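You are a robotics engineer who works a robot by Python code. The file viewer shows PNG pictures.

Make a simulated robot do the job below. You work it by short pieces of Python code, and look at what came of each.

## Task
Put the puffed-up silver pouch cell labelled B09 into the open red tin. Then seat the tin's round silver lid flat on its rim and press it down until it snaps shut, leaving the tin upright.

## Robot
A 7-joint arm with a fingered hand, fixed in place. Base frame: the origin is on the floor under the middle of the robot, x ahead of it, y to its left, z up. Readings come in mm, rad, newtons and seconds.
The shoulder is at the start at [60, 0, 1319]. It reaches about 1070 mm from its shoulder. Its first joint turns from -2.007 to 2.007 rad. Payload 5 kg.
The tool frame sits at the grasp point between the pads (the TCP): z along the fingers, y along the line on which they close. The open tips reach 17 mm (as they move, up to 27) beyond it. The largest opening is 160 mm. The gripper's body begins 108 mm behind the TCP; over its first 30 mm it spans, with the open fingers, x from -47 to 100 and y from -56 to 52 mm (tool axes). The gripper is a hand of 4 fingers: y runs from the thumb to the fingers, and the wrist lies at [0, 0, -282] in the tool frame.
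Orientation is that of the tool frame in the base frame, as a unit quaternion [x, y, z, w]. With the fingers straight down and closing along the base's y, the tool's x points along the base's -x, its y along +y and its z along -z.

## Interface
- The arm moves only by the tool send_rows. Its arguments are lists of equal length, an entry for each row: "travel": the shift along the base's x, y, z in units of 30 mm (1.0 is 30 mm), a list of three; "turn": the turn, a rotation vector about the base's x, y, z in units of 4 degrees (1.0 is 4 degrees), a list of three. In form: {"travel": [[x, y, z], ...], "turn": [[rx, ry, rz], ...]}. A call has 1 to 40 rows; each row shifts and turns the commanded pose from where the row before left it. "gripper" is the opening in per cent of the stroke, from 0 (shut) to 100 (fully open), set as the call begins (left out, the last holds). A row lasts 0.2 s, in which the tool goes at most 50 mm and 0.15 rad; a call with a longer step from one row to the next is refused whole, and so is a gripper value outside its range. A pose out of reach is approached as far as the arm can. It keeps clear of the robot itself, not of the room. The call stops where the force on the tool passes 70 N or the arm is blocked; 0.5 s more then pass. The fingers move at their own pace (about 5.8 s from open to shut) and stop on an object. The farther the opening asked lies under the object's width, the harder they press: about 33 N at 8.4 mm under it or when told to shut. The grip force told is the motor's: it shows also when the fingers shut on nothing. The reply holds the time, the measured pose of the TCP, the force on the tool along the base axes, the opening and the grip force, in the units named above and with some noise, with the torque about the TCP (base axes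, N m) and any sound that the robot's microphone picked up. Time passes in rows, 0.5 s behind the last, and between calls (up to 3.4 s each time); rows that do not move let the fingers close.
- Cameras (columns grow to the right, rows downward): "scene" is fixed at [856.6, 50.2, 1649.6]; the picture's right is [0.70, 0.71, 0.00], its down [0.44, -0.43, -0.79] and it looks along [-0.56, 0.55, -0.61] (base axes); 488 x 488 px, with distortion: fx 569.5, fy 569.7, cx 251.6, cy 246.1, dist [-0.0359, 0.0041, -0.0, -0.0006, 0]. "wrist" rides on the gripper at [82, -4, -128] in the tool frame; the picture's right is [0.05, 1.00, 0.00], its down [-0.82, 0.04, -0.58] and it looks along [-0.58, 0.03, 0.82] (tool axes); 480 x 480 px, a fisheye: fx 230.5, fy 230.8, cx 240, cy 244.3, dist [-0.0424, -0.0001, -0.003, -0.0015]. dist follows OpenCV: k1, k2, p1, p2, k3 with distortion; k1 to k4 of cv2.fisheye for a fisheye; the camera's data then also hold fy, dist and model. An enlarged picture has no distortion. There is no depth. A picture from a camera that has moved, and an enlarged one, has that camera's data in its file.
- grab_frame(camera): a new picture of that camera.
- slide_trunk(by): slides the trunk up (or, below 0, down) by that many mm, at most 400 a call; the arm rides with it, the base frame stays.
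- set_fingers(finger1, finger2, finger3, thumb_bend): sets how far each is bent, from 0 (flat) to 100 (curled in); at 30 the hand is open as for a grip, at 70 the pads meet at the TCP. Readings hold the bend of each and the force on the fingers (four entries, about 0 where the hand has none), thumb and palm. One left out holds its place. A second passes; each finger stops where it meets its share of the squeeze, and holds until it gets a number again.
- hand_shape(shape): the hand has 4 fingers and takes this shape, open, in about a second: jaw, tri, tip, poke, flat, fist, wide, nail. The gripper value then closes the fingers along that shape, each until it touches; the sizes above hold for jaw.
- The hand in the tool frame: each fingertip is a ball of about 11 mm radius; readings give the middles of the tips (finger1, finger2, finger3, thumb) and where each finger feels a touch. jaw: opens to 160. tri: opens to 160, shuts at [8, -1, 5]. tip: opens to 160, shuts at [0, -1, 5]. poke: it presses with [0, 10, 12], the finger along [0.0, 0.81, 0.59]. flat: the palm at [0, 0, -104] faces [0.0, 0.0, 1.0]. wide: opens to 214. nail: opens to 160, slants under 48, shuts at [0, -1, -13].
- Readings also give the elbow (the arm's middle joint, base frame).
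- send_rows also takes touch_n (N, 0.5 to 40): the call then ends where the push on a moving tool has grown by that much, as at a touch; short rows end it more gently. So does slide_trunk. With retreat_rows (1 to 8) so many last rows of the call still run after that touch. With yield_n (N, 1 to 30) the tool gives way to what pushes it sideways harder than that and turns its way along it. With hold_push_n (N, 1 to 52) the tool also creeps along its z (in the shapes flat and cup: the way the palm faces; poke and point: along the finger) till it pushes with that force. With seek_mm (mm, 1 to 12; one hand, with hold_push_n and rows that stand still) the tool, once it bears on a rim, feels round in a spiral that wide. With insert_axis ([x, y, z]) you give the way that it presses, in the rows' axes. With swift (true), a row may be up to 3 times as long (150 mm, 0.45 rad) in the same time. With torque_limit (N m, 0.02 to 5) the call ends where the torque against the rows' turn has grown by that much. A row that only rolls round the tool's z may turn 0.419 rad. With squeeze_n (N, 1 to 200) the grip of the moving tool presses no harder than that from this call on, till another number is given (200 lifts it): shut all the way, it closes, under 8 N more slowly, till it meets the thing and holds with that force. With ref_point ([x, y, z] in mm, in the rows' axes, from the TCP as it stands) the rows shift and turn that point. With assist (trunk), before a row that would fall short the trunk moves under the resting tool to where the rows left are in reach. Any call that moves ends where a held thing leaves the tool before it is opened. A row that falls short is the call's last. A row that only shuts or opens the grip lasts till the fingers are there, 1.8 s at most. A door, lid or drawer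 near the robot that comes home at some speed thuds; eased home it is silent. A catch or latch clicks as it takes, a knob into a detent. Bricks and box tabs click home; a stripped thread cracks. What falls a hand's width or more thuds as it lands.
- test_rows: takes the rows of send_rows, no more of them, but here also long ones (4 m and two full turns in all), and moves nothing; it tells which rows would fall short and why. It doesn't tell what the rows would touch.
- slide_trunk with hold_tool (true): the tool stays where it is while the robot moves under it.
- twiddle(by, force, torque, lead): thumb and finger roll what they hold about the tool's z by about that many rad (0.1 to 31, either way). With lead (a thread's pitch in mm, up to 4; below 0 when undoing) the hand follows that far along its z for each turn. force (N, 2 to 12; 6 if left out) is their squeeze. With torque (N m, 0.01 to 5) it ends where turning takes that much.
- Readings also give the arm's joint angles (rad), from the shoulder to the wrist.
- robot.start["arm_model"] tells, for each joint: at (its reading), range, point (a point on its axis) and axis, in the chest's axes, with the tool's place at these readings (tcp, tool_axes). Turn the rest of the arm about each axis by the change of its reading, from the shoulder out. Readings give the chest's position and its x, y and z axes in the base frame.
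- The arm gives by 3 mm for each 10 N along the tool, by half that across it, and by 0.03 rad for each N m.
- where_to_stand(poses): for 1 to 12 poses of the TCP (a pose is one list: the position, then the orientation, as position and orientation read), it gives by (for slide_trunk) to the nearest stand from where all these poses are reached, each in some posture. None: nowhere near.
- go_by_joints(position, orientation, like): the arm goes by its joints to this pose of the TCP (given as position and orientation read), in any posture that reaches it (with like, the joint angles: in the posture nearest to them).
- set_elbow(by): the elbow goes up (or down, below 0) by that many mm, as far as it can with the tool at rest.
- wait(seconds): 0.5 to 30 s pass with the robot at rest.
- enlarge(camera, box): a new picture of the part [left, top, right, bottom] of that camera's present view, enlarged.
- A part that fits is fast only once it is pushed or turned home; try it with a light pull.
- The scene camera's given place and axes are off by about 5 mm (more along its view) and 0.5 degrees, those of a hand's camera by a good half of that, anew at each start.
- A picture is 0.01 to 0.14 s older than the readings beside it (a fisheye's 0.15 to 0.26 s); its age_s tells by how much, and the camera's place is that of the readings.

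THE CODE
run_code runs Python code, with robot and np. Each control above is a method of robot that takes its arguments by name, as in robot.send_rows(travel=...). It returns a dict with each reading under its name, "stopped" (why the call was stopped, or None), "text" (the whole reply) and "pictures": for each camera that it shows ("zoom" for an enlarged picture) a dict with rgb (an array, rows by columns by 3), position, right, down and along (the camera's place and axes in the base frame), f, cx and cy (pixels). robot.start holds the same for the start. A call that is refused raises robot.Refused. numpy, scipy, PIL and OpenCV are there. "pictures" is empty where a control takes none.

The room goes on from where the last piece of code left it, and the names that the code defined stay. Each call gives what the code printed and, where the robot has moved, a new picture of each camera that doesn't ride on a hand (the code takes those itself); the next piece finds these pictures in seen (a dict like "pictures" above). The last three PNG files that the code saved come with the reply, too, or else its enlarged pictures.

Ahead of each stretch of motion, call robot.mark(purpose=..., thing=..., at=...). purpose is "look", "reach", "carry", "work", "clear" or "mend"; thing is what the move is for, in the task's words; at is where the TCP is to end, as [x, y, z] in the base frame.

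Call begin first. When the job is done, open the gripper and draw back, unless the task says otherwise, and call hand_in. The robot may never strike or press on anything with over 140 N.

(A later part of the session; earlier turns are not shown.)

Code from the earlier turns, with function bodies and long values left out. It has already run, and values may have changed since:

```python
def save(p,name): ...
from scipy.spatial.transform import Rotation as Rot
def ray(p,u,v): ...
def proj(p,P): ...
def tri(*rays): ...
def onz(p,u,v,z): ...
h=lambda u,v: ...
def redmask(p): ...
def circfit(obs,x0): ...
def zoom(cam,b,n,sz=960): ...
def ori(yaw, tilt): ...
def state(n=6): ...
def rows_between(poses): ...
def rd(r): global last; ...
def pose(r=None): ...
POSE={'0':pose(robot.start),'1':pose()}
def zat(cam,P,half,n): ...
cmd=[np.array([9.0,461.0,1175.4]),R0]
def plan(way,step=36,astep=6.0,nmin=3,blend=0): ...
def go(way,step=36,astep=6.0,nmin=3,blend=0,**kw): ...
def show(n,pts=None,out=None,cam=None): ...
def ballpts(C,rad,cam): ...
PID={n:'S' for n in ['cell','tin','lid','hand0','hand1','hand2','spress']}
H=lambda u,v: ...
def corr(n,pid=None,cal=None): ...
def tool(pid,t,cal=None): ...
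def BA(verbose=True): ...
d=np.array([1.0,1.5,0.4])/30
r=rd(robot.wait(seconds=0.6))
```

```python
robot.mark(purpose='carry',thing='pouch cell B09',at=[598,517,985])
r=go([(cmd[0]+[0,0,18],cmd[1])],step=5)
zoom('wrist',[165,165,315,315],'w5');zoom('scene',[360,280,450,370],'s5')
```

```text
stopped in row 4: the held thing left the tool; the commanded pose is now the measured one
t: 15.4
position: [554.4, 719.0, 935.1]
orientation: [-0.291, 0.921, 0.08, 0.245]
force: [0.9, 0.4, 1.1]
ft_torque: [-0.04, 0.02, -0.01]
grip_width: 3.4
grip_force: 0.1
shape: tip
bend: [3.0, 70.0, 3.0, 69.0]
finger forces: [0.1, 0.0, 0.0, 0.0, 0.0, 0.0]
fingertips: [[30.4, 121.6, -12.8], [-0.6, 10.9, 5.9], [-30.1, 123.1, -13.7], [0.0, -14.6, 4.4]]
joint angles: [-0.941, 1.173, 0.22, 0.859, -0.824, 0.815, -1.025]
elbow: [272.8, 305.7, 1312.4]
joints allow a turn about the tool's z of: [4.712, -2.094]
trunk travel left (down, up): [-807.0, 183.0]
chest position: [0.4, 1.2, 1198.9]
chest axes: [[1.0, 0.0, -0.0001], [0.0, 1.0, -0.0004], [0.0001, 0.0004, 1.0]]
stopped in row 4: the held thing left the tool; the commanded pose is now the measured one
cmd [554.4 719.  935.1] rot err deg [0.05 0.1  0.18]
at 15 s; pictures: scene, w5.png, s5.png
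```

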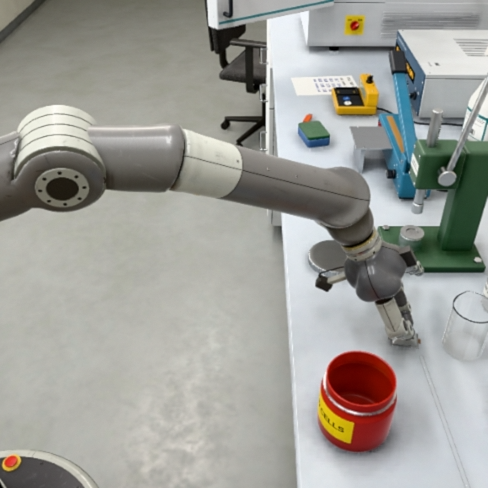

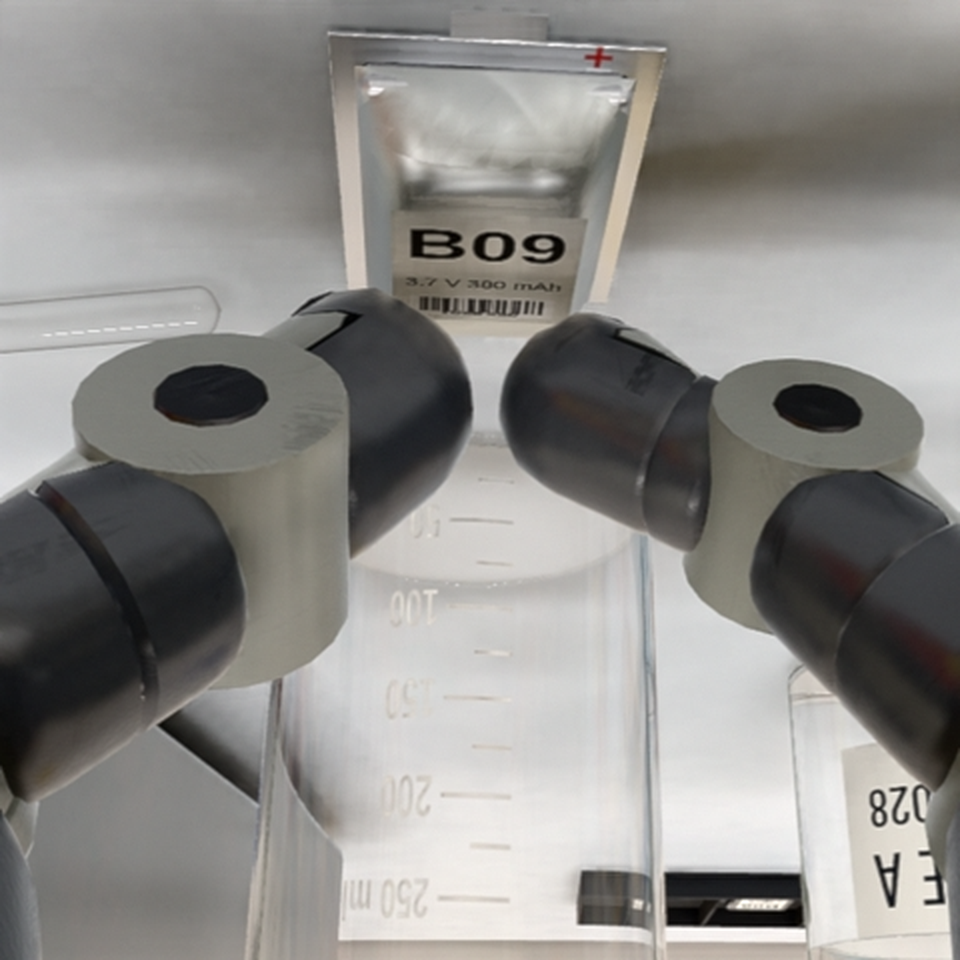

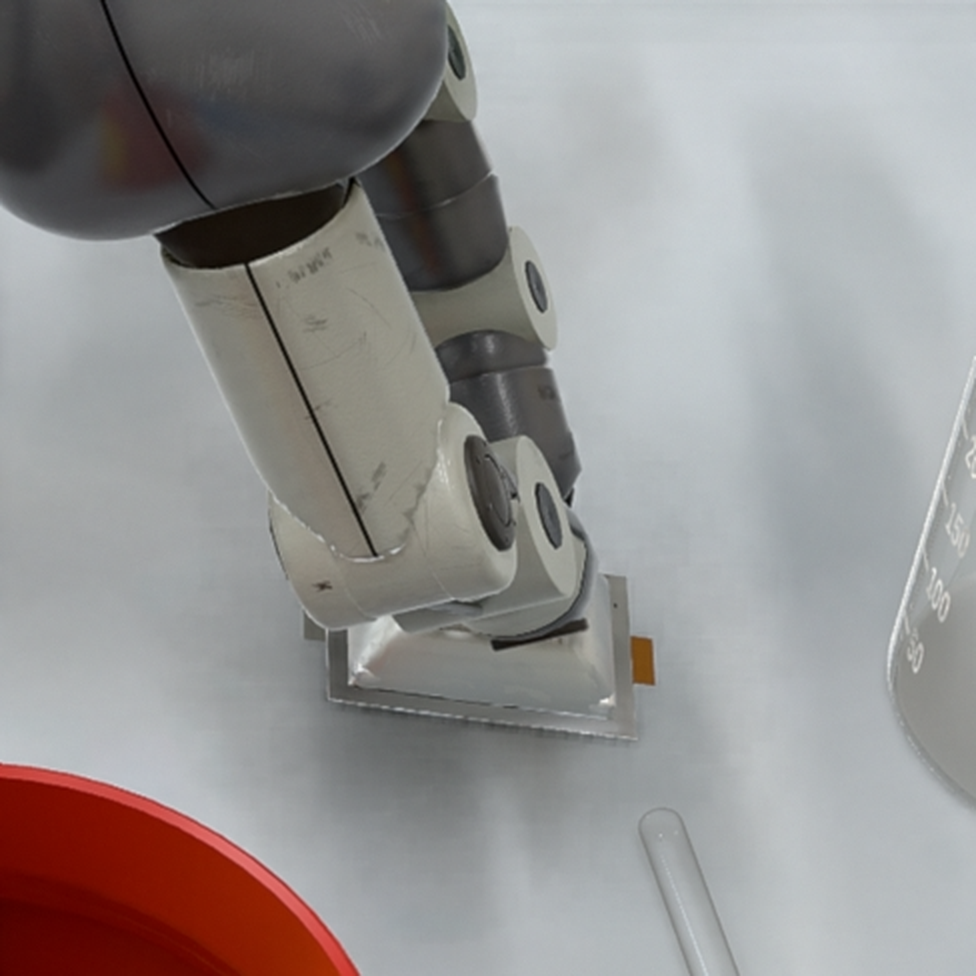

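```python
robot.mark(purpose='mend',thing='pouch cell B09',at=[555,717,915])
r=rd(robot.hand_shape(shape='nail')); print(r['text'])
```

```text
t: 16.3
position: [554.2, 718.9, 934.7]
orientation: [-0.29, 0.922, 0.079, 0.245]
force: [-0.4, -0.4, -0.2]
ft_torque: [0.01, 0.01, -0.02]
grip_width: 159.7
grip_force: 0.0
shape: nail
bend: [1.0, 31.0, 1.0, 32.0]
finger forces: [0.0, 0.0, 0.0, 0.1, 0.0, 0.0]
fingertips: [[30.1, 124.6, -14.5], [0.2, 88.2, 7.0], [-30.3, 125.0, -14.3], [-0.3, -85.3, 7.2]]
joint angles: [-0.941, 1.173, 0.22, 0.859, -0.824, 0.815, -1.025]
elbow: [272.8, 305.7, 1312.4]
trunk travel left (down, up): [-807.0, 183.0]
chest position: [0.4, 1.1, 1198.9]
chest axes: [[1.0, 0.0, -0.0001], [0.0, 1.0, -0.0003], [0.0001, 0.0003, 1.0]]
at 16 s; pictures: scene
```

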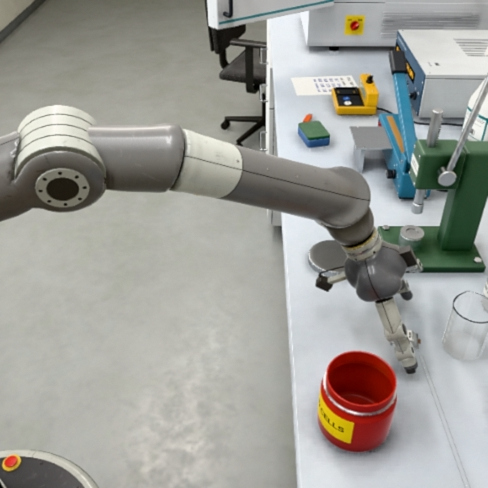

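```python
r=go([([555.2,718.0,929.0],ori(35.3,24))],nmin=19,gripper=29)
zoom('wrist',[150,150,330,330],'w6');zoom('scene',[350,270,450,370],'s6')
```

```text
None
t: 20.5
position: [556.1, 716.9, 928.9]
orientation: [-0.295, 0.933, 0.062, 0.198]
force: [-0.7, 0.1, -1.0]
ft_torque: [-0.02, 0.03, 0.0]
grip_width: 47.5
grip_force: 0.0
shape: nail
bend: [2.0, 63.0, 5.0, 46.0]
finger forces: [0.1, 0.0, 0.0, 0.1, 0.1, 0.0]
fingertips: [[30.3, 123.1, -13.3], [0.4, 33.4, -11.1], [-30.2, 119.2, -9.8], [0.2, -37.0, -12.9]]
joint angles: [-0.937, 1.278, 0.265, 0.628, -0.798, 1.049, -1.246]
elbow: [275.4, 314.2, 1272.5]
joints allow a turn about the tool's z of: [4.538, -1.745]
trunk travel left (down, up): [-807.0, 183.0]
chest position: [0.5, 1.3, 1198.9]
chest axes: [[1.0, 0.0, -0.0001], [0.0, 1.0, -0.0005], [0.0001, 0.0005, 1.0]]
cmd [555.2 718.  929. ] rot err deg [-0.09  0.01 -0.22]
at 20 s; pictures: scene, w6.png, s6.png
```

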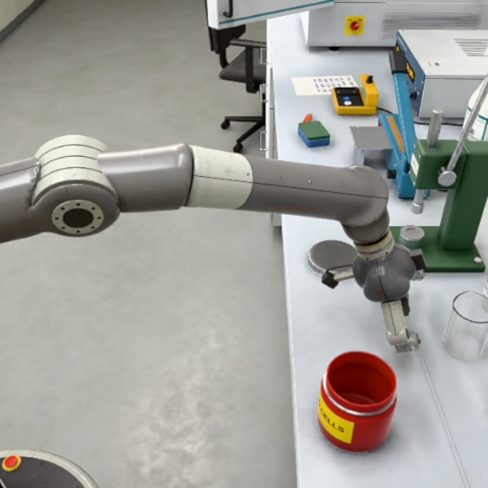

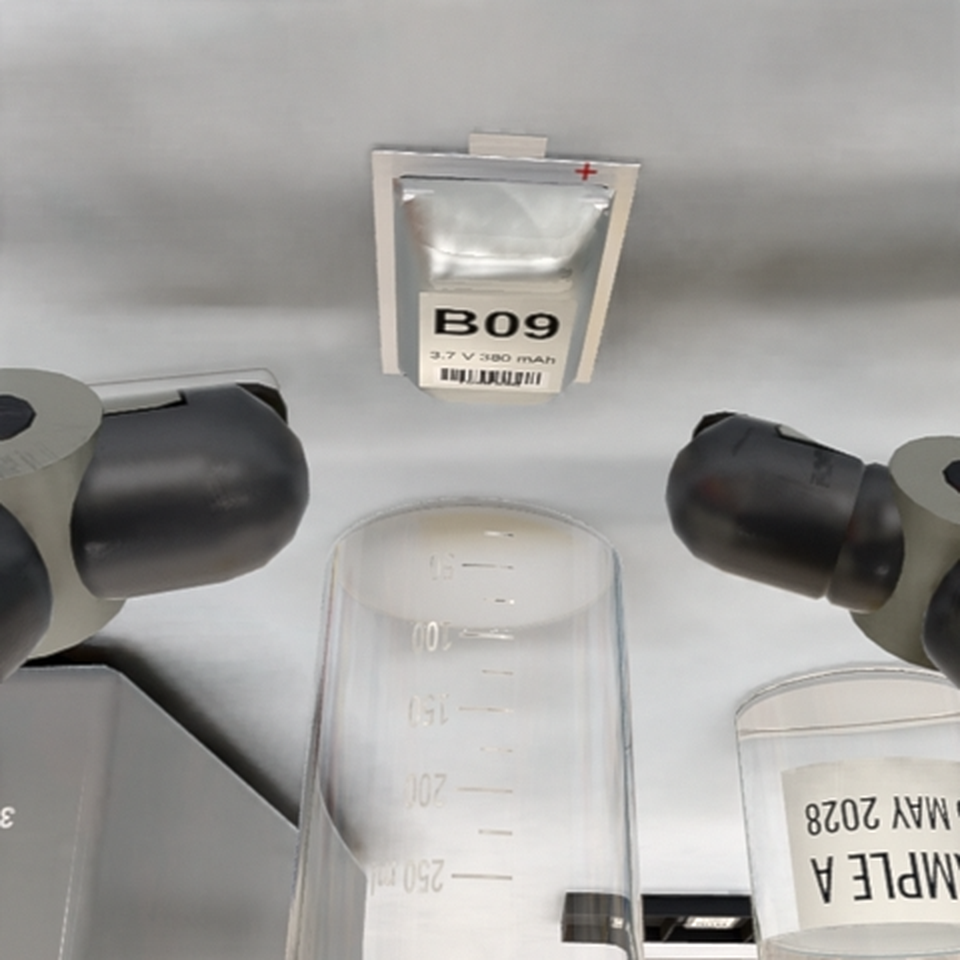

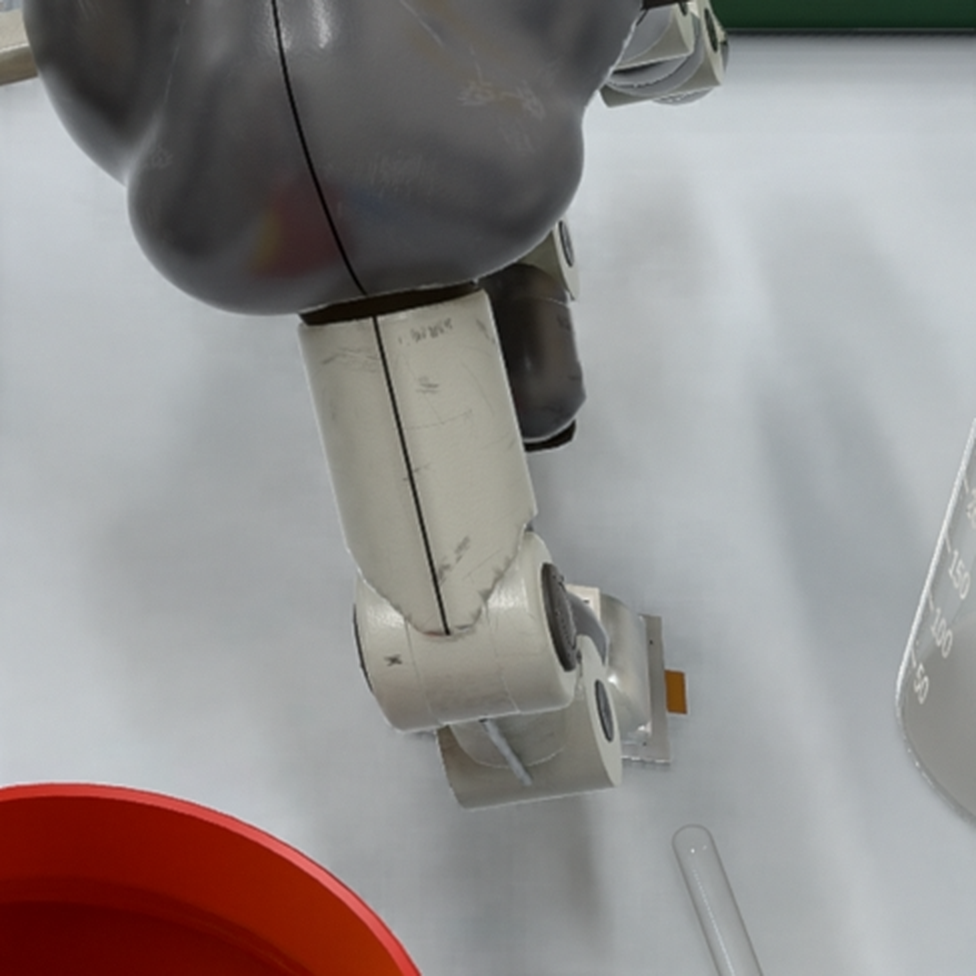

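```python
c=corr('w6','x'); Q=np.array([onz(c,*h(*q),902) for q in [(372,150),(640,163),(590,383),(385,374)]]); print(Q.round(1),Q.mean(0))
cc=Q.mean(0); ax=np.array([np.cos(np.radians(35.3)),np.sin(np.radians(35.3)),0])
Rn=Rot.from_rotvec(np.radians(2.5)*ax)*ori(35.3,23.5)
for t in [[30,123,-13],[6,28,2],[7.8,-31,2],[0,-1,-12]]: print(Rn.apply(t).round(1))
tgt=cc-Rn.apply([1,-1,-12]); tgt[2]=903.5; tgt[:2]-=[0.7,-0.9]; print(tgt)
r=go([(tgt+[0,0,10],Rn),(tgt,Rn)],step=4,astep=1,touch_n=3)
zoom('wrist',[165,175,315,325],'w7');zoom('scene',[350,270,450,370],'s7')
```

```text
[[545.8 688.7 902. ]
 [524.7 718.4 902. ]
 [565.5 746.9 902. ]
 [586.4 717.5 902. ]] [555.61190025 717.86201897 902.        ]
[-97.7  81.4   5.3]
[-20.1  20.3  -3. ]
[ 12.6 -28.8  -6.3]
[-3.1 -4.  11. ]
[558.72091711 723.24991868 903.5       ]
None
t: 22.6
position: [560.2, 721.9, 905.2]
orientation: [-0.292, 0.934, 0.083, 0.19]
force: [-0.3, 0.7, -0.5]
ft_torque: [0.03, 0.05, -0.01]
grip_width: 47.5
grip_force: 0.1
shape: nail
bend: [2.0, 63.0, 5.0, 46.0]
finger forces: [0.4, 0.0, 0.0, 0.1, 0.0, 0.0]
fingertips: [[30.7, 123.6, -13.8], [0.4, 33.4, -11.1], [-30.2, 119.2, -9.8], [0.2, -37.0, -12.9]]
touch: [[34.2, 123.7, -5.6], -, -, -]
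joint angles: [-0.918, 1.332, 0.293, 0.593, -0.768, 1.004, -1.251]
elbow: [288.1, 311.4, 1255.2]
joints allow a turn about the tool's z of: [4.538, -1.745]
trunk travel left (down, up): [-807.0, 183.0]
chest position: [0.3, 1.1, 1198.9]
chest axes: [[1.0, 0.0, 0.0], [0.0, 1.0, -0.0003], [0.0, 0.0003, 1.0]]
cmd [558.7 723.2 903.5] rot err deg [ 0.19 -0.23 -0.06]
at 23 s; pictures: scene, w7.png, s7.png
```

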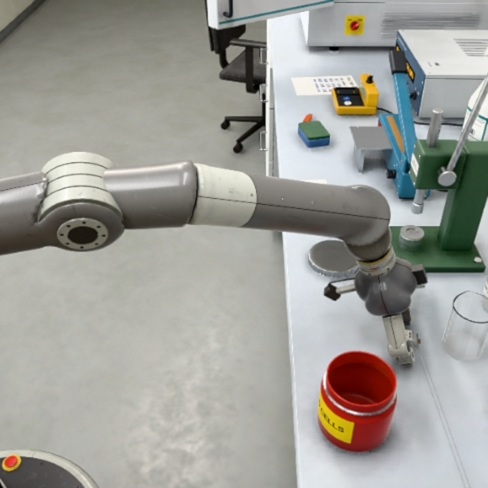

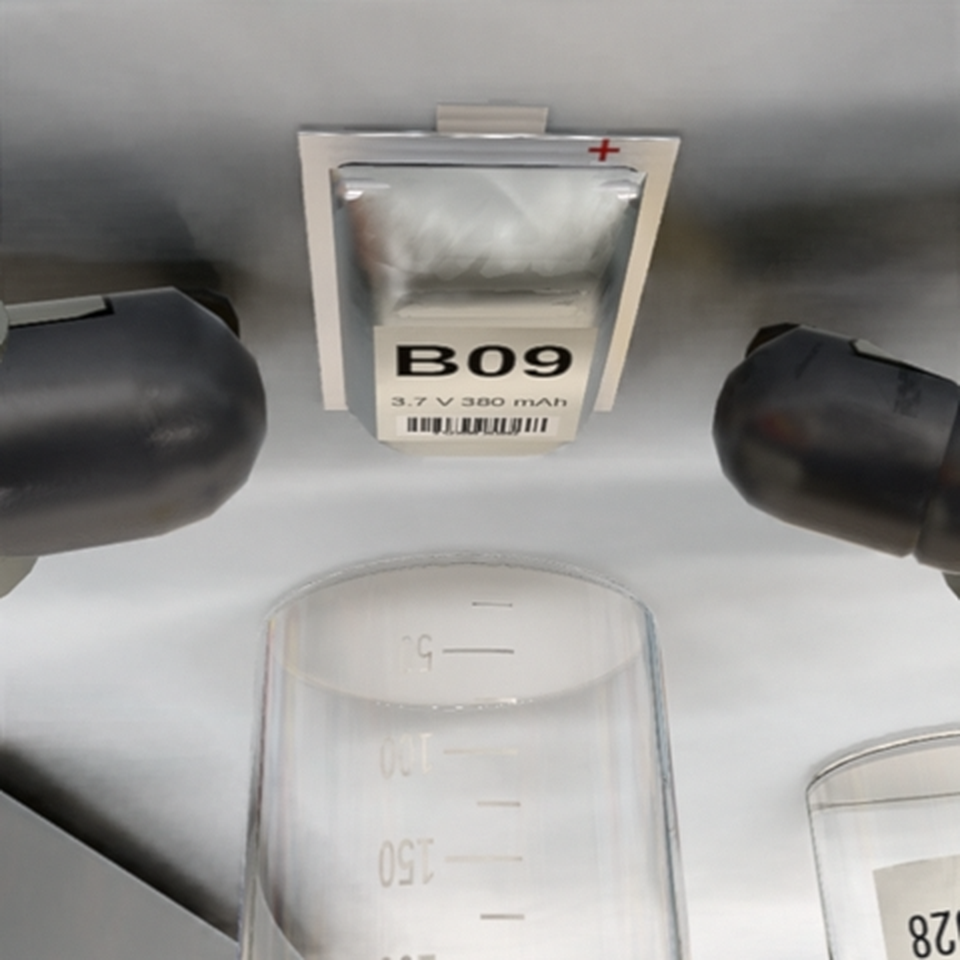

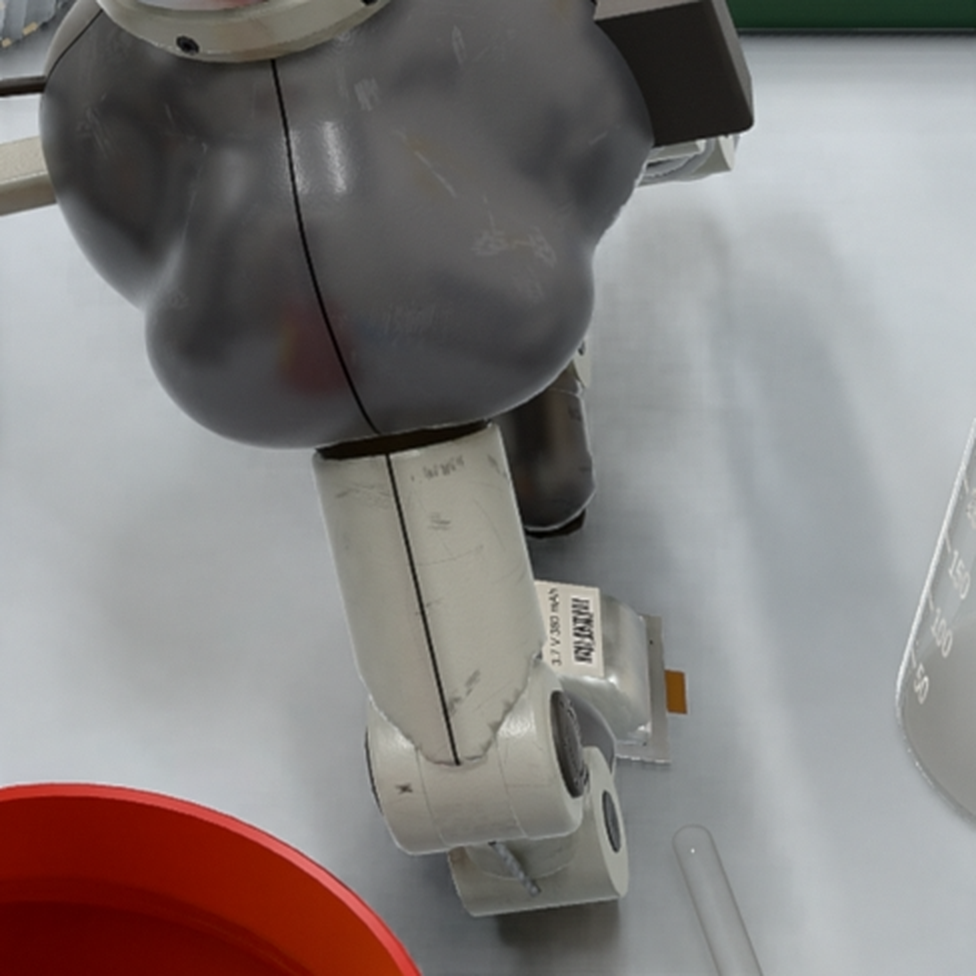

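```python
Rn=Rot.from_rotvec(np.radians(0.8)*ax)*ori(35.3,23.3)
r=go([(cmd[0]+[0.2,0.2,-2.8],Rn)],step=1,astep=.5,touch_n=5)
zoom('wrist',[165,175,315,325],'w7')
```

```text
stopped in row 5: the force on the tool changed by as much as was asked; the commanded pose now lies on the row's line, as far along as the tool got
t: 24.1
position: [559.4, 724.4, 903.3]
orientation: [-0.292, 0.935, 0.079, 0.186]
force: [0.8, 0.1, 0.6]
ft_torque: [0.12, 0.16, 0.01]
grip_width: 47.4
grip_force: 0.0
shape: nail
bend: [4.0, 63.0, 5.0, 46.0]
finger forces: [1.0, 0.1, 0.0, 0.0, 0.0, 0.0]
fingertips: [[29.7, 123.0, -15.4], [0.4, 33.4, -11.1], [-30.2, 119.2, -9.8], [0.2, -37.0, -12.9]]
touch: [[34.0, 123.0, -6.2], -, -, -]
joint angles: [-0.925, 1.354, 0.293, 0.546, -0.77, 1.044, -1.281]
elbow: [280.4, 316.8, 1246.7]
joints allow a turn about the tool's z of: [4.538, -1.745]
trunk travel left (down, up): [-808.0, 182.0]
chest position: [0.3, 1.2, 1198.8]
chest axes: [[1.0, 0.0001, 0.0], [-0.0001, 1.0, -0.0004], [0.0, 0.0004, 1.0]]
stopped in row 5: the force on the tool changed by as much as was asked; the commanded pose now lies on the row's line, as far along as the tool got
cmd [559.4 724.4 903.3] rot err deg [0. 0. 0.]
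at 24 s; pictures: scene, w7.png
```

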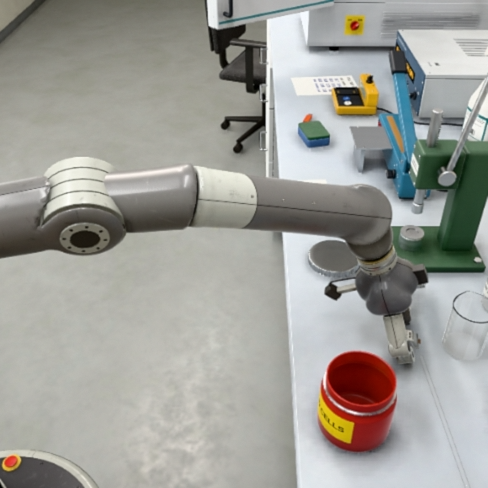

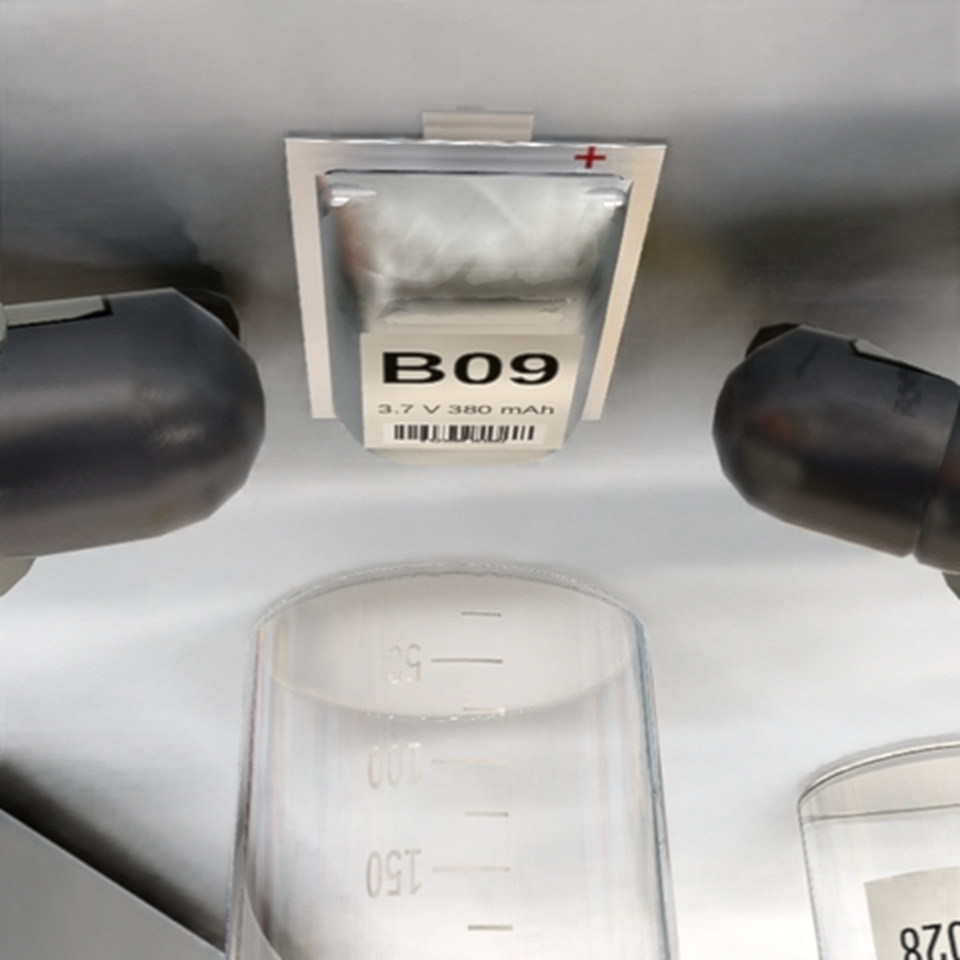

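```python
ay=np.array([-ax[1],ax[0],0])
n=6
r=rd(robot.send_rows(travel=[(-ay*1.0/30).tolist()]*2+[[0,0,0]]*(n-2),turn=[(-ax*0.5/4).tolist()]*2+[[0,0,0]]*(n-2),hold_push_n=5)); print(r['text'])
def tipsz():
    p,R=pose(); print('tips',[(p+R.apply(t)).round(1).tolist() for t in last['fingertips']],'roll',np.degrees(np.arcsin(R.apply([0,1,0])[2])).round(2))
    if 'touch' in last: print('touch',[None if (t is None or isinstance(t,str)) else (p+R.apply(t)).round(1).tolist() for t in last['touch']])
tipsz()
```

```text
t: 25.8
position: [562.8, 722.4, 903.1]
orientation: [-0.296, 0.934, 0.066, 0.19]
force: [1.3, -0.5, 2.6]
mean force: [0.74, -1.0, 3.64]
ft_torque: [0.2, 0.26, 0.03]
grip_width: 47.3
grip_force: 0.1
shape: nail
bend: [0.0, 63.0, 5.0, 46.0]
finger forces: [2.4, 0.1, 0.0, 0.0, 0.3, 0.0]
fingertips: [[30.8, 129.5, -19.1], [0.4, 33.4, -11.1], [-30.2, 119.2, -9.8], [0.2, -37.0, -12.9]]
touch: [[33.9, 129.1, -11.0], -, -, -]
joint angles: [-0.939, 1.377, 0.278, 0.499, -0.785, 1.082, -1.306]
elbow: [277.7, 318.4, 1235.9]
joints allow a turn about the tool's z of: [4.538, -1.745]
trunk travel left (down, up): [-808.0, 182.0]
chest position: [0.4, 0.8, 1198.8]
chest axes: [[1.0, -0.0001, 0.0], [0.0001, 1.0, -0.0001], [0.0, 0.0001, 1.0]]
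tips [[458.8, 807.3, 909.9], [539.7, 746.8, 913.5], [513.6, 833.3, 925.3], [580.0, 689.1, 914.5]] roll 0.62
touch [[459.2, 807.3, 901.3], None, None, None]
at 26 s; pictures: scene
```

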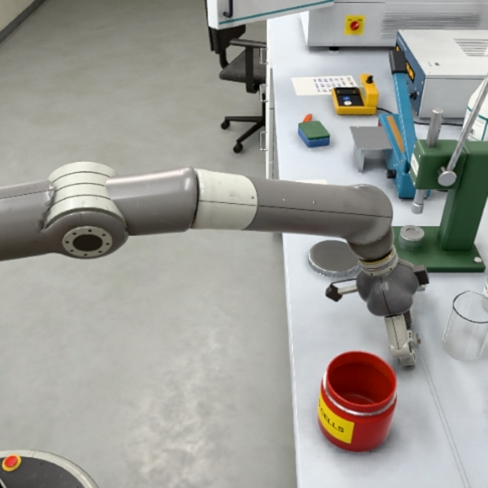

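```python
n=6
r=rd(robot.send_rows(travel=[[0,0,0]]*n,turn=[[0,0,0]]*n,gripper=0,squeeze_n=5,hold_push_n=5)); print(r['text']); tipsz()
zoom('wrist',[165,175,315,325],'w8')
```

```text
t: 28.4
position: [560.3, 723.7, 906.6]
orientation: [-0.296, 0.933, 0.07, 0.19]
force: [-3.0, 0.8, 8.3]
mean force: [-1.84, 0.92, 5.95]
ft_torque: [0.28, 0.36, -0.01]
grip_width: 21.8
grip_force: 5.3
shape: nail
bend: [3.0, 71.0, 23.0, 53.0]
finger forces: [3.6, 4.0, 0.1, 0.0, 4.5, 0.1]
fingertips: [[30.5, 123.1, -14.1], [0.5, 18.5, -11.6], [-30.3, 100.3, 1.9], [0.9, -26.7, -14.3]]
touch: [[33.6, 123.3, -6.3], [6.5, 12.2, -2.3], -, [8.1, -17.9, -2.7]]
joint angles: [-0.939, 1.37, 0.279, 0.504, -0.78, 1.079, -1.304]
elbow: [278.5, 318.5, 1236.8]
joints allow a turn about the tool's z of: [4.538, -1.745]
trunk travel left (down, up): [-808.0, 182.0]
chest position: [-0.2, 0.6, 1198.9]
chest axes: [[1.0, 0.0, 0.0005], [0.0, 1.0, 0.0001], [-0.0005, -0.0001, 1.0]]
tips [[461.6, 804.5, 909.7], [545.6, 735.7, 917.4], [525.6, 821.8, 918.7], [570.6, 698.0, 918.9]] roll 1.04
touch [[461.6, 805.0, 901.3], [547.6, 729.7, 906.4], None, [563.7, 704.2, 905.5]]
at 28 s; pictures: scene, w8.png
```

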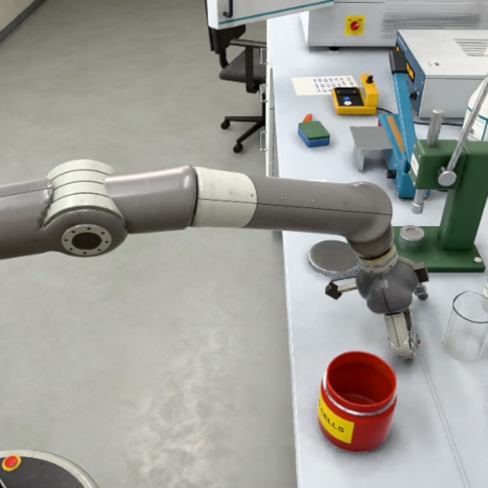

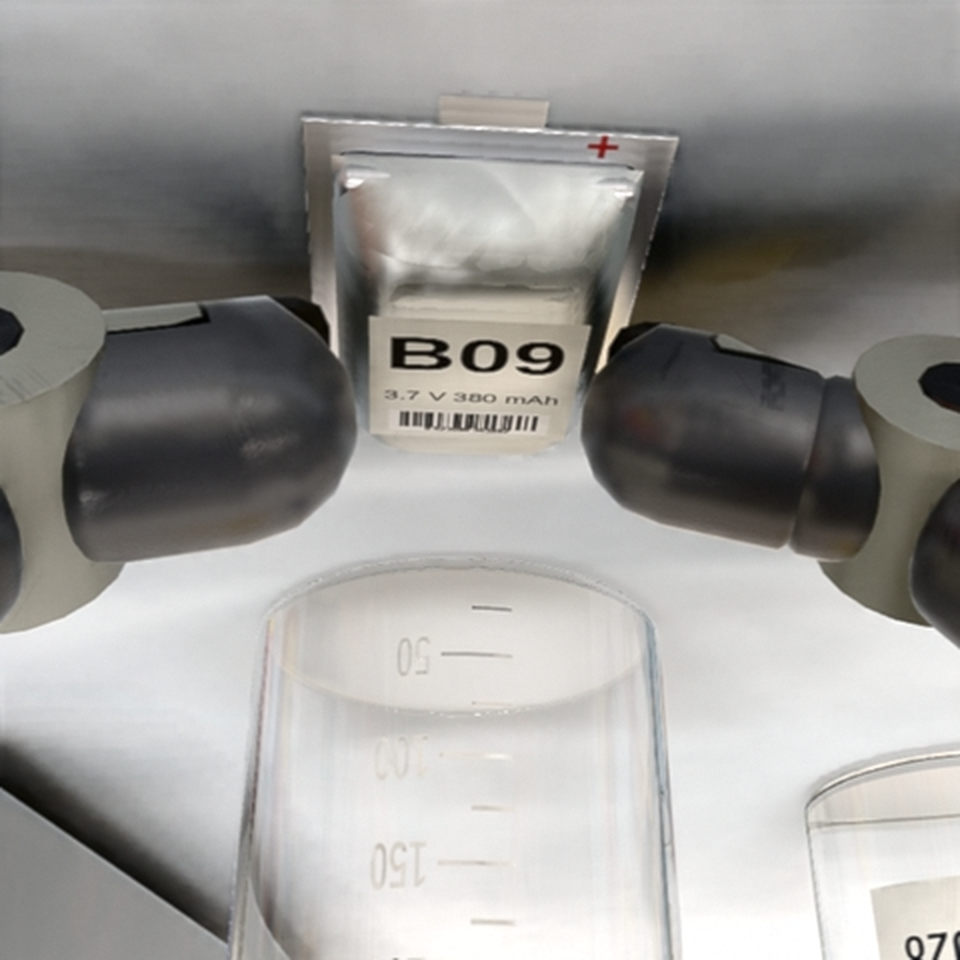

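```python
n=9
r=rd(robot.send_rows(travel=[[0,0,0]]*n,turn=[[0,0,0]]*n,gripper=24,hold_push_n=9)); print(r['text']); tipsz()
zoom('wrist',[165,175,315,325],'w8')
```

```text
t: 31.2
position: [561.7, 721.0, 904.5]
orientation: [-0.295, 0.934, 0.069, 0.189]
force: [0.9, -0.5, 4.4]
mean force: [0.58, -0.31, 3.83]
ft_torque: [0.27, 0.36, 0.03]
grip_width: 38.2
grip_force: 0.0
shape: nail
bend: [1.0, 65.0, 1.0, 50.0]
finger forces: [3.7, 0.0, 0.1, 0.0, 0.0, 0.1]
fingertips: [[30.1, 124.3, -16.0], [-0.5, 30.5, -11.4], [-29.8, 125.1, -14.3], [-0.7, -33.2, -14.2]]
touch: [[34.6, 124.7, -8.5], -, -, -]
joint angles: [-0.939, 1.374, 0.279, 0.501, -0.782, 1.079, -1.304]
elbow: [280.9, 318.6, 1236.5]
joints allow a turn about the tool's z of: [4.538, -1.745]
trunk travel left (down, up): [-808.0, 182.0]
chest position: [0.2, 0.8, 1198.9]
chest axes: [[1.0, 0.0001, 0.0001], [-0.0001, 1.0, 0.0], [-0.0001, 0.0, 1.0]]
tips [[462.2, 802.8, 909.5], [540.9, 743.4, 915.7], [507.5, 835.3, 931.6], [577.0, 690.8, 917.2]] roll 1.0
touch [[461.0, 802.6, 900.9], None, None, None]
at 31 s; pictures: scene, w8.png
```

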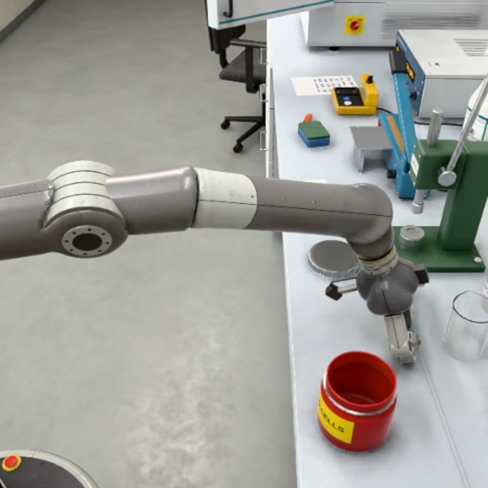

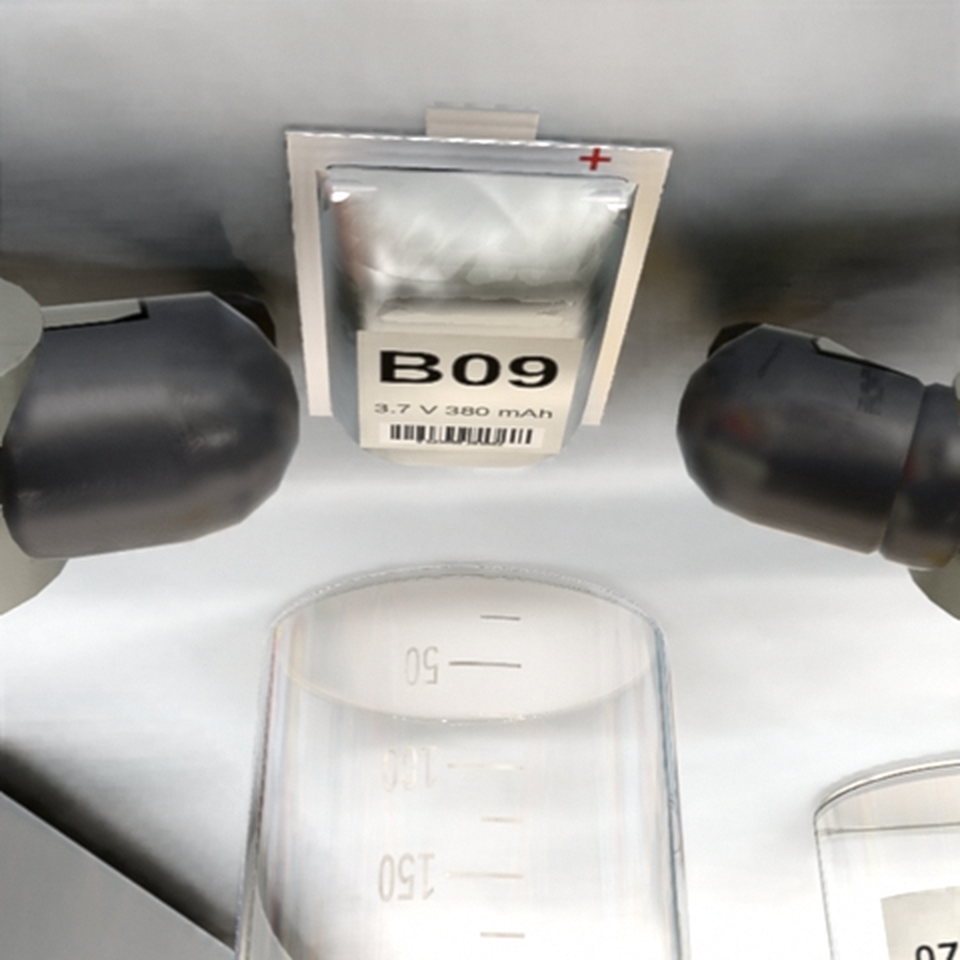

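```python
n=8
r=rd(robot.send_rows(travel=[((-ay*0.8-ax*1.0+[0,0,-1])/30).tolist()]*2+[[0,0,0]]*(n-2),turn=[[0,0,0]]*n,hold_push_n=10)); print(r['text']); tipsz()
zoom('wrist',[165,175,315,325],'w8')
```

```text
t: 33.0
position: [564.5, 721.3, 902.0]
orientation: [-0.295, 0.934, 0.073, 0.188]
force: [1.2, -2.2, 11.6]
mean force: [1.43, -2.1, 9.88]
ft_torque: [0.46, 0.64, 0.02]
grip_width: 38.2
grip_force: 0.0
shape: nail
bend: [0.0, 65.0, 1.0, 51.0]
finger forces: [6.6, 0.0, 0.1, 0.0, 4.3, 0.0]
fingertips: [[30.6, 127.3, -17.2], [-0.5, 30.5, -11.4], [-29.8, 125.1, -14.3], [-0.2, -30.9, -13.5]]
touch: [[34.5, 127.1, -9.7], -, -, [7.8, -23.0, -3.0]]
joint angles: [-0.93, 1.372, 0.284, 0.513, -0.775, 1.063, -1.302]
elbow: [281.8, 316.1, 1235.0]
joints allow a turn about the tool's z of: [4.538, -1.745]
trunk travel left (down, up): [-808.0, 182.0]
chest position: [0.8, -1.1, 1198.1]
chest axes: [[1.0, 0.0, 0.0004], [0.0, 1.0, 0.0007], [-0.0004, -0.0007, 1.0]]
tips [[462.4, 804.8, 909.0], [543.7, 743.6, 913.4], [510.2, 835.4, 930.1], [578.4, 692.9, 913.7]] roll 1.46
touch [[461.9, 804.5, 900.5], None, None, [571.0, 697.7, 901.1]]
at 33 s; pictures: scene, w8.png
```

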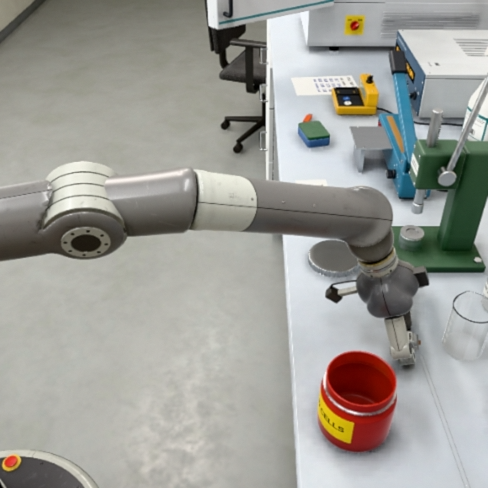

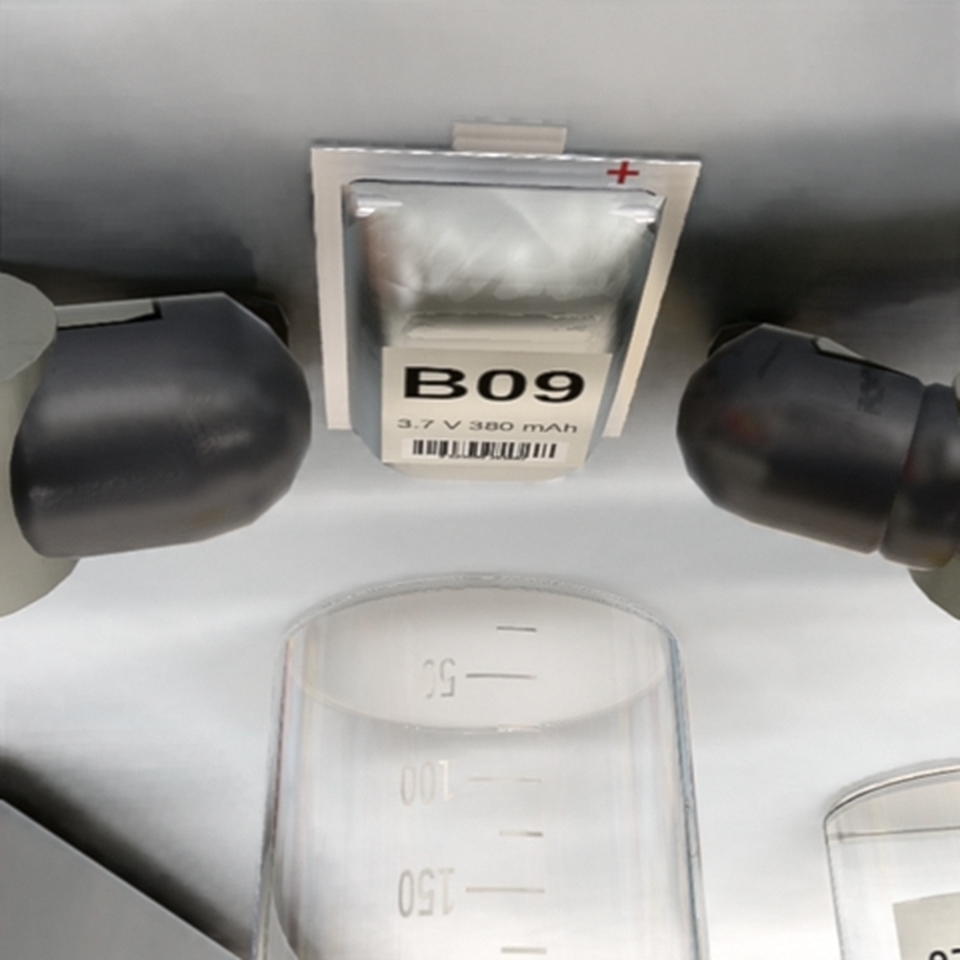

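```python
n=7
r=rd(robot.send_rows(travel=[((-ay*0.6-ax*0.7+[0,0,-0.3])/30).tolist()]*3+[[0,0,0]]*(n-3),turn=[(-ax*0.7/4).tolist()]*3+[[0,0,0]]*(n-3))); print(r['text']); tipsz()
zoom('wrist',[180,185,300,305],'w8')
```

```text
t: 34.9
position: [563.9, 720.9, 901.5]
orientation: [-0.293, 0.935, 0.065, 0.189]
force: [0.8, -0.6, 12.8]
mean force: [1.68, -0.01, 12.29]
ft_torque: [1.02, 1.26, -0.03]
grip_width: 38.4
grip_force: 0.0
shape: nail
bend: [0.0, 65.0, 1.0, 50.0]
finger forces: [12.4, 0.0, 0.0, 0.0, 0.4, 0.0]
fingertips: [[30.6, 127.3, -17.2], [-0.5, 30.5, -11.4], [-29.8, 125.1, -14.3], [-0.3, -32.4, -13.0]]
touch: [[32.9, 126.7, -9.7], -, -, [8.0, -23.9, -0.7]]
joint angles: [-0.942, 1.384, 0.274, 0.483, -0.782, 1.094, -1.307]
elbow: [282.0, 321.5, 1232.0]
joints allow a turn about the tool's z of: [4.363, -1.745]
trunk travel left (down, up): [-808.0, 182.0]
chest position: [0.7, -1.3, 1198.1]
chest axes: [[1.0, 0.0, 0.0004], [0.0, 1.0, 0.0009], [-0.0004, -0.0009, 1.0]]
tips [[462.4, 805.3, 906.7], [543.2, 743.5, 912.5], [510.3, 835.7, 927.7], [578.6, 691.5, 913.2]] roll 0.62
touch [[463.4, 805.3, 898.9], None, None, [571.3, 697.0, 898.8]]
at 35 s; pictures: scene, w8.png
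```

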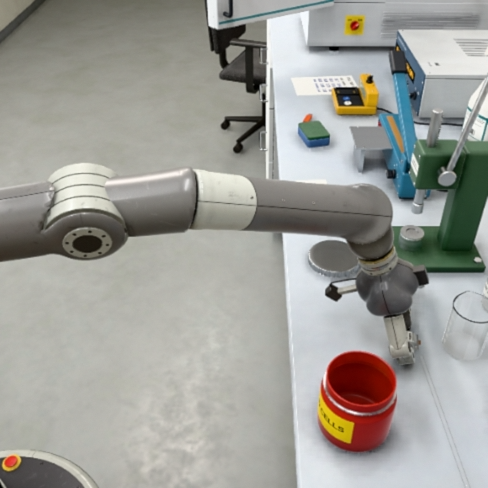

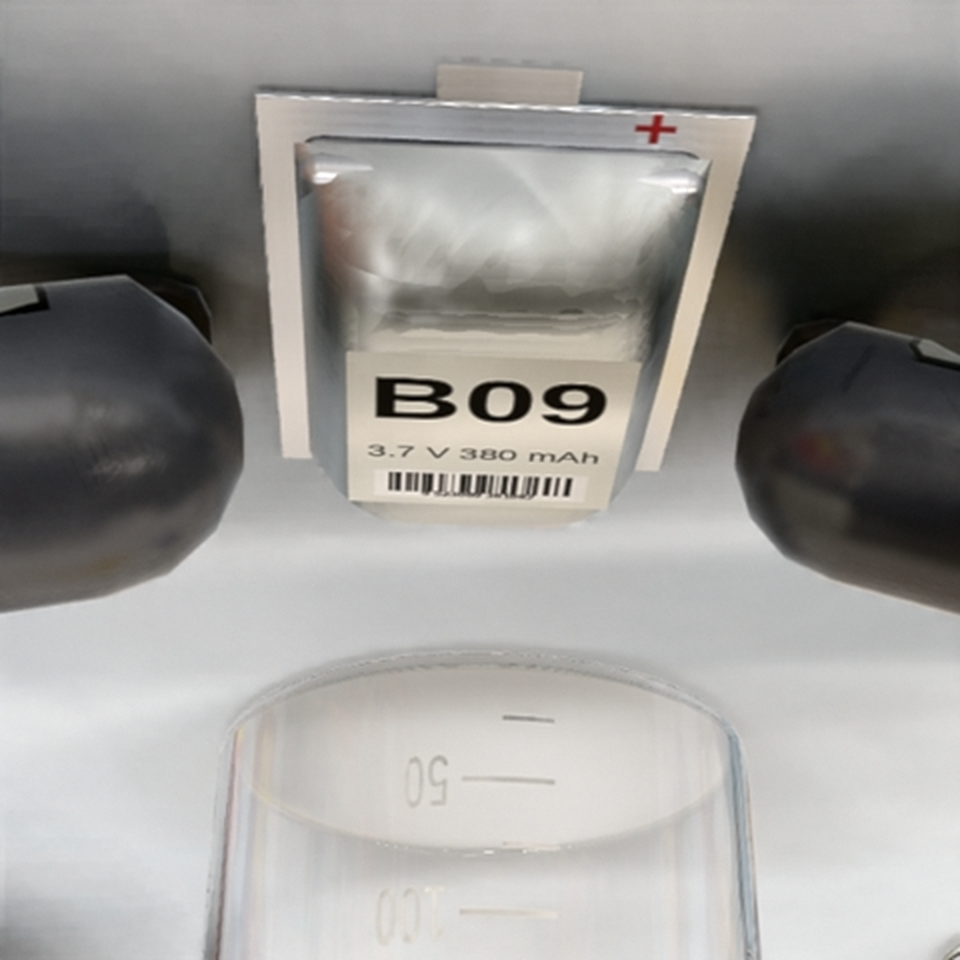

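```python
n=4
r=rd(robot.send_rows(travel=[((-ax*0.7+[0,0,-1.1])/30).tolist()]*2+[[0,0,0]]*(n-2),turn=[(ax*0.15/4).tolist()]*2+[[0,0,0]]*(n-2))); print(r['text']); tipsz()
zoom('wrist',[180,185,300,305],'w8')
```

```text
t: 35.9
position: [559.9, 720.7, 901.1]
orientation: [-0.289, 0.936, 0.07, 0.189]
force: [1.6, 2.1, 14.1]
mean force: [1.69, 2.75, 13.97]
ft_torque: [1.09, 1.35, -0.34]
grip_width: 38.0
grip_force: 0.1
shape: nail
bend: [1.0, 65.0, 1.0, 50.0]
finger forces: [13.4, 0.0, 0.0, 0.0, 1.0, 0.0]
fingertips: [[29.9, 125.0, -16.6], [-0.5, 30.5, -11.4], [-29.8, 125.1, -14.3], [0.1, -32.2, -14.2]]
touch: [[33.1, 125.2, -9.4], -, -, [7.7, -22.9, -1.1]]
joint angles: [-0.934, 1.363, 0.279, 0.527, -0.775, 1.061, -1.281]
elbow: [279.3, 314.2, 1240.3]
joints allow a turn about the tool's z of: [4.538, -1.745]
trunk travel left (down, up): [-808.0, 182.0]
chest position: [0.7, -1.1, 1198.1]
chest axes: [[1.0, 0.0002, 0.0005], [-0.0002, 1.0, 0.0006], [-0.0005, -0.0006, 1.0]]
tips [[461.0, 804.2, 907.3], [539.4, 743.3, 912.4], [507.1, 835.6, 928.7], [573.6, 690.7, 913.4]] roll 1.25
touch [[460.7, 804.5, 899.4], None, None, [566.7, 697.6, 898.6]]
at 36 s; pictures: scene, w8.png
```

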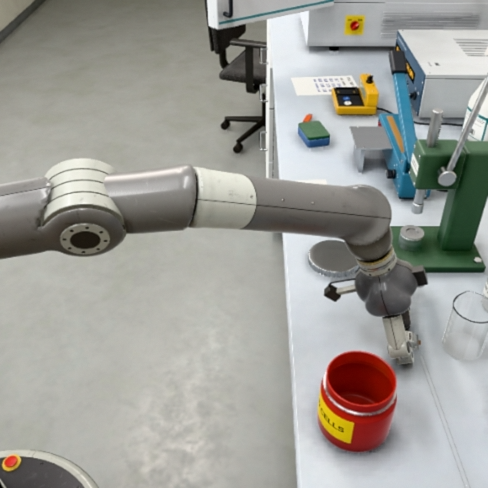

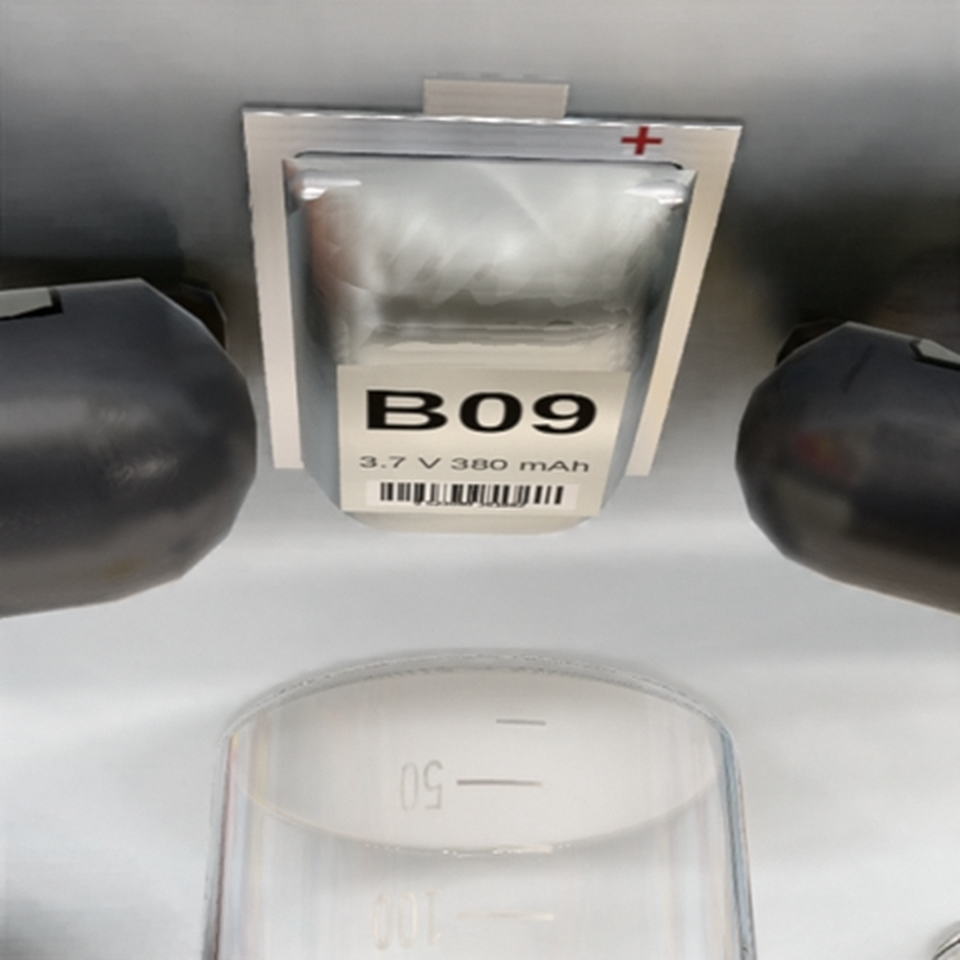

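```python
n=5
r=rd(robot.send_rows(travel=[[0,0,0]]*n,turn=[[0,0,0]]*n,hold_push_n=18)); print(r['finger forces'],r['force']); tipsz()
r=rd(robot.send_rows(travel=[[0,0,0]]*n,turn=[[0,0,0]]*n,gripper=0,squeeze_n=6,hold_push_n=18)); print(r['text']); tipsz()
zoom('wrist',[180,185,300,305],'w8')
```

```text
[14.6, 0.1, 0.1, 0.0, 5.1, 0.0] [-0.7, -0.9, 19.3]
tips [[462.9, 804.3, 908.3], [540.5, 743.7, 913.5], [507.8, 835.7, 930.5], [575.1, 691.4, 914.0]] roll 1.73
touch [[462.0, 804.7, 899.7], None, None, [568.6, 696.7, 900.4]]
t: 39.4
position: [563.4, 719.6, 900.3]
orientation: [-0.293, 0.935, 0.069, 0.189]
force: [1.4, -0.9, 18.9]
mean force: [2.03, -2.68, 18.84]
ft_torque: [0.87, 1.17, -0.1]
grip_width: 28.7
grip_force: 6.0
shape: nail
bend: [0.0, 69.0, 19.0, 52.0]
finger forces: [11.5, 7.2, 0.1, 0.1, 11.0, 0.0]
fingertips: [[29.9, 128.9, -18.8], [0.6, 23.8, -11.5], [-30.0, 102.9, 2.3], [0.5, -27.9, -15.6]]
touch: [[33.2, 129.7, -11.9], [5.6, 15.6, -3.4], -, [7.4, -19.6, -4.3]]
joint angles: [-0.935, 1.384, 0.278, 0.492, -0.777, 1.079, -1.306]
elbow: [283.2, 317.9, 1234.6]
joints allow a turn about the tool's z of: [4.363, -1.745]
trunk travel left (down, up): [-808.0, 182.0]
chest position: [-1.2, -1.7, 1198.8]
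chest axes: [[1.0, 0.0001, 0.0007], [-0.0001, 1.0, 0.0014], [-0.0007, -0.0014, 1.0]]
tips [[460.9, 805.1, 908.2], [545.7, 736.0, 911.1], [527.8, 820.1, 911.9], [574.1, 692.8, 913.9]] roll 1.05
touch [[460.1, 805.6, 900.5], [549.1, 728.6, 901.5], None, [567.7, 698.7, 901.0]]
at 39 s; pictures: scene, w8.png
```

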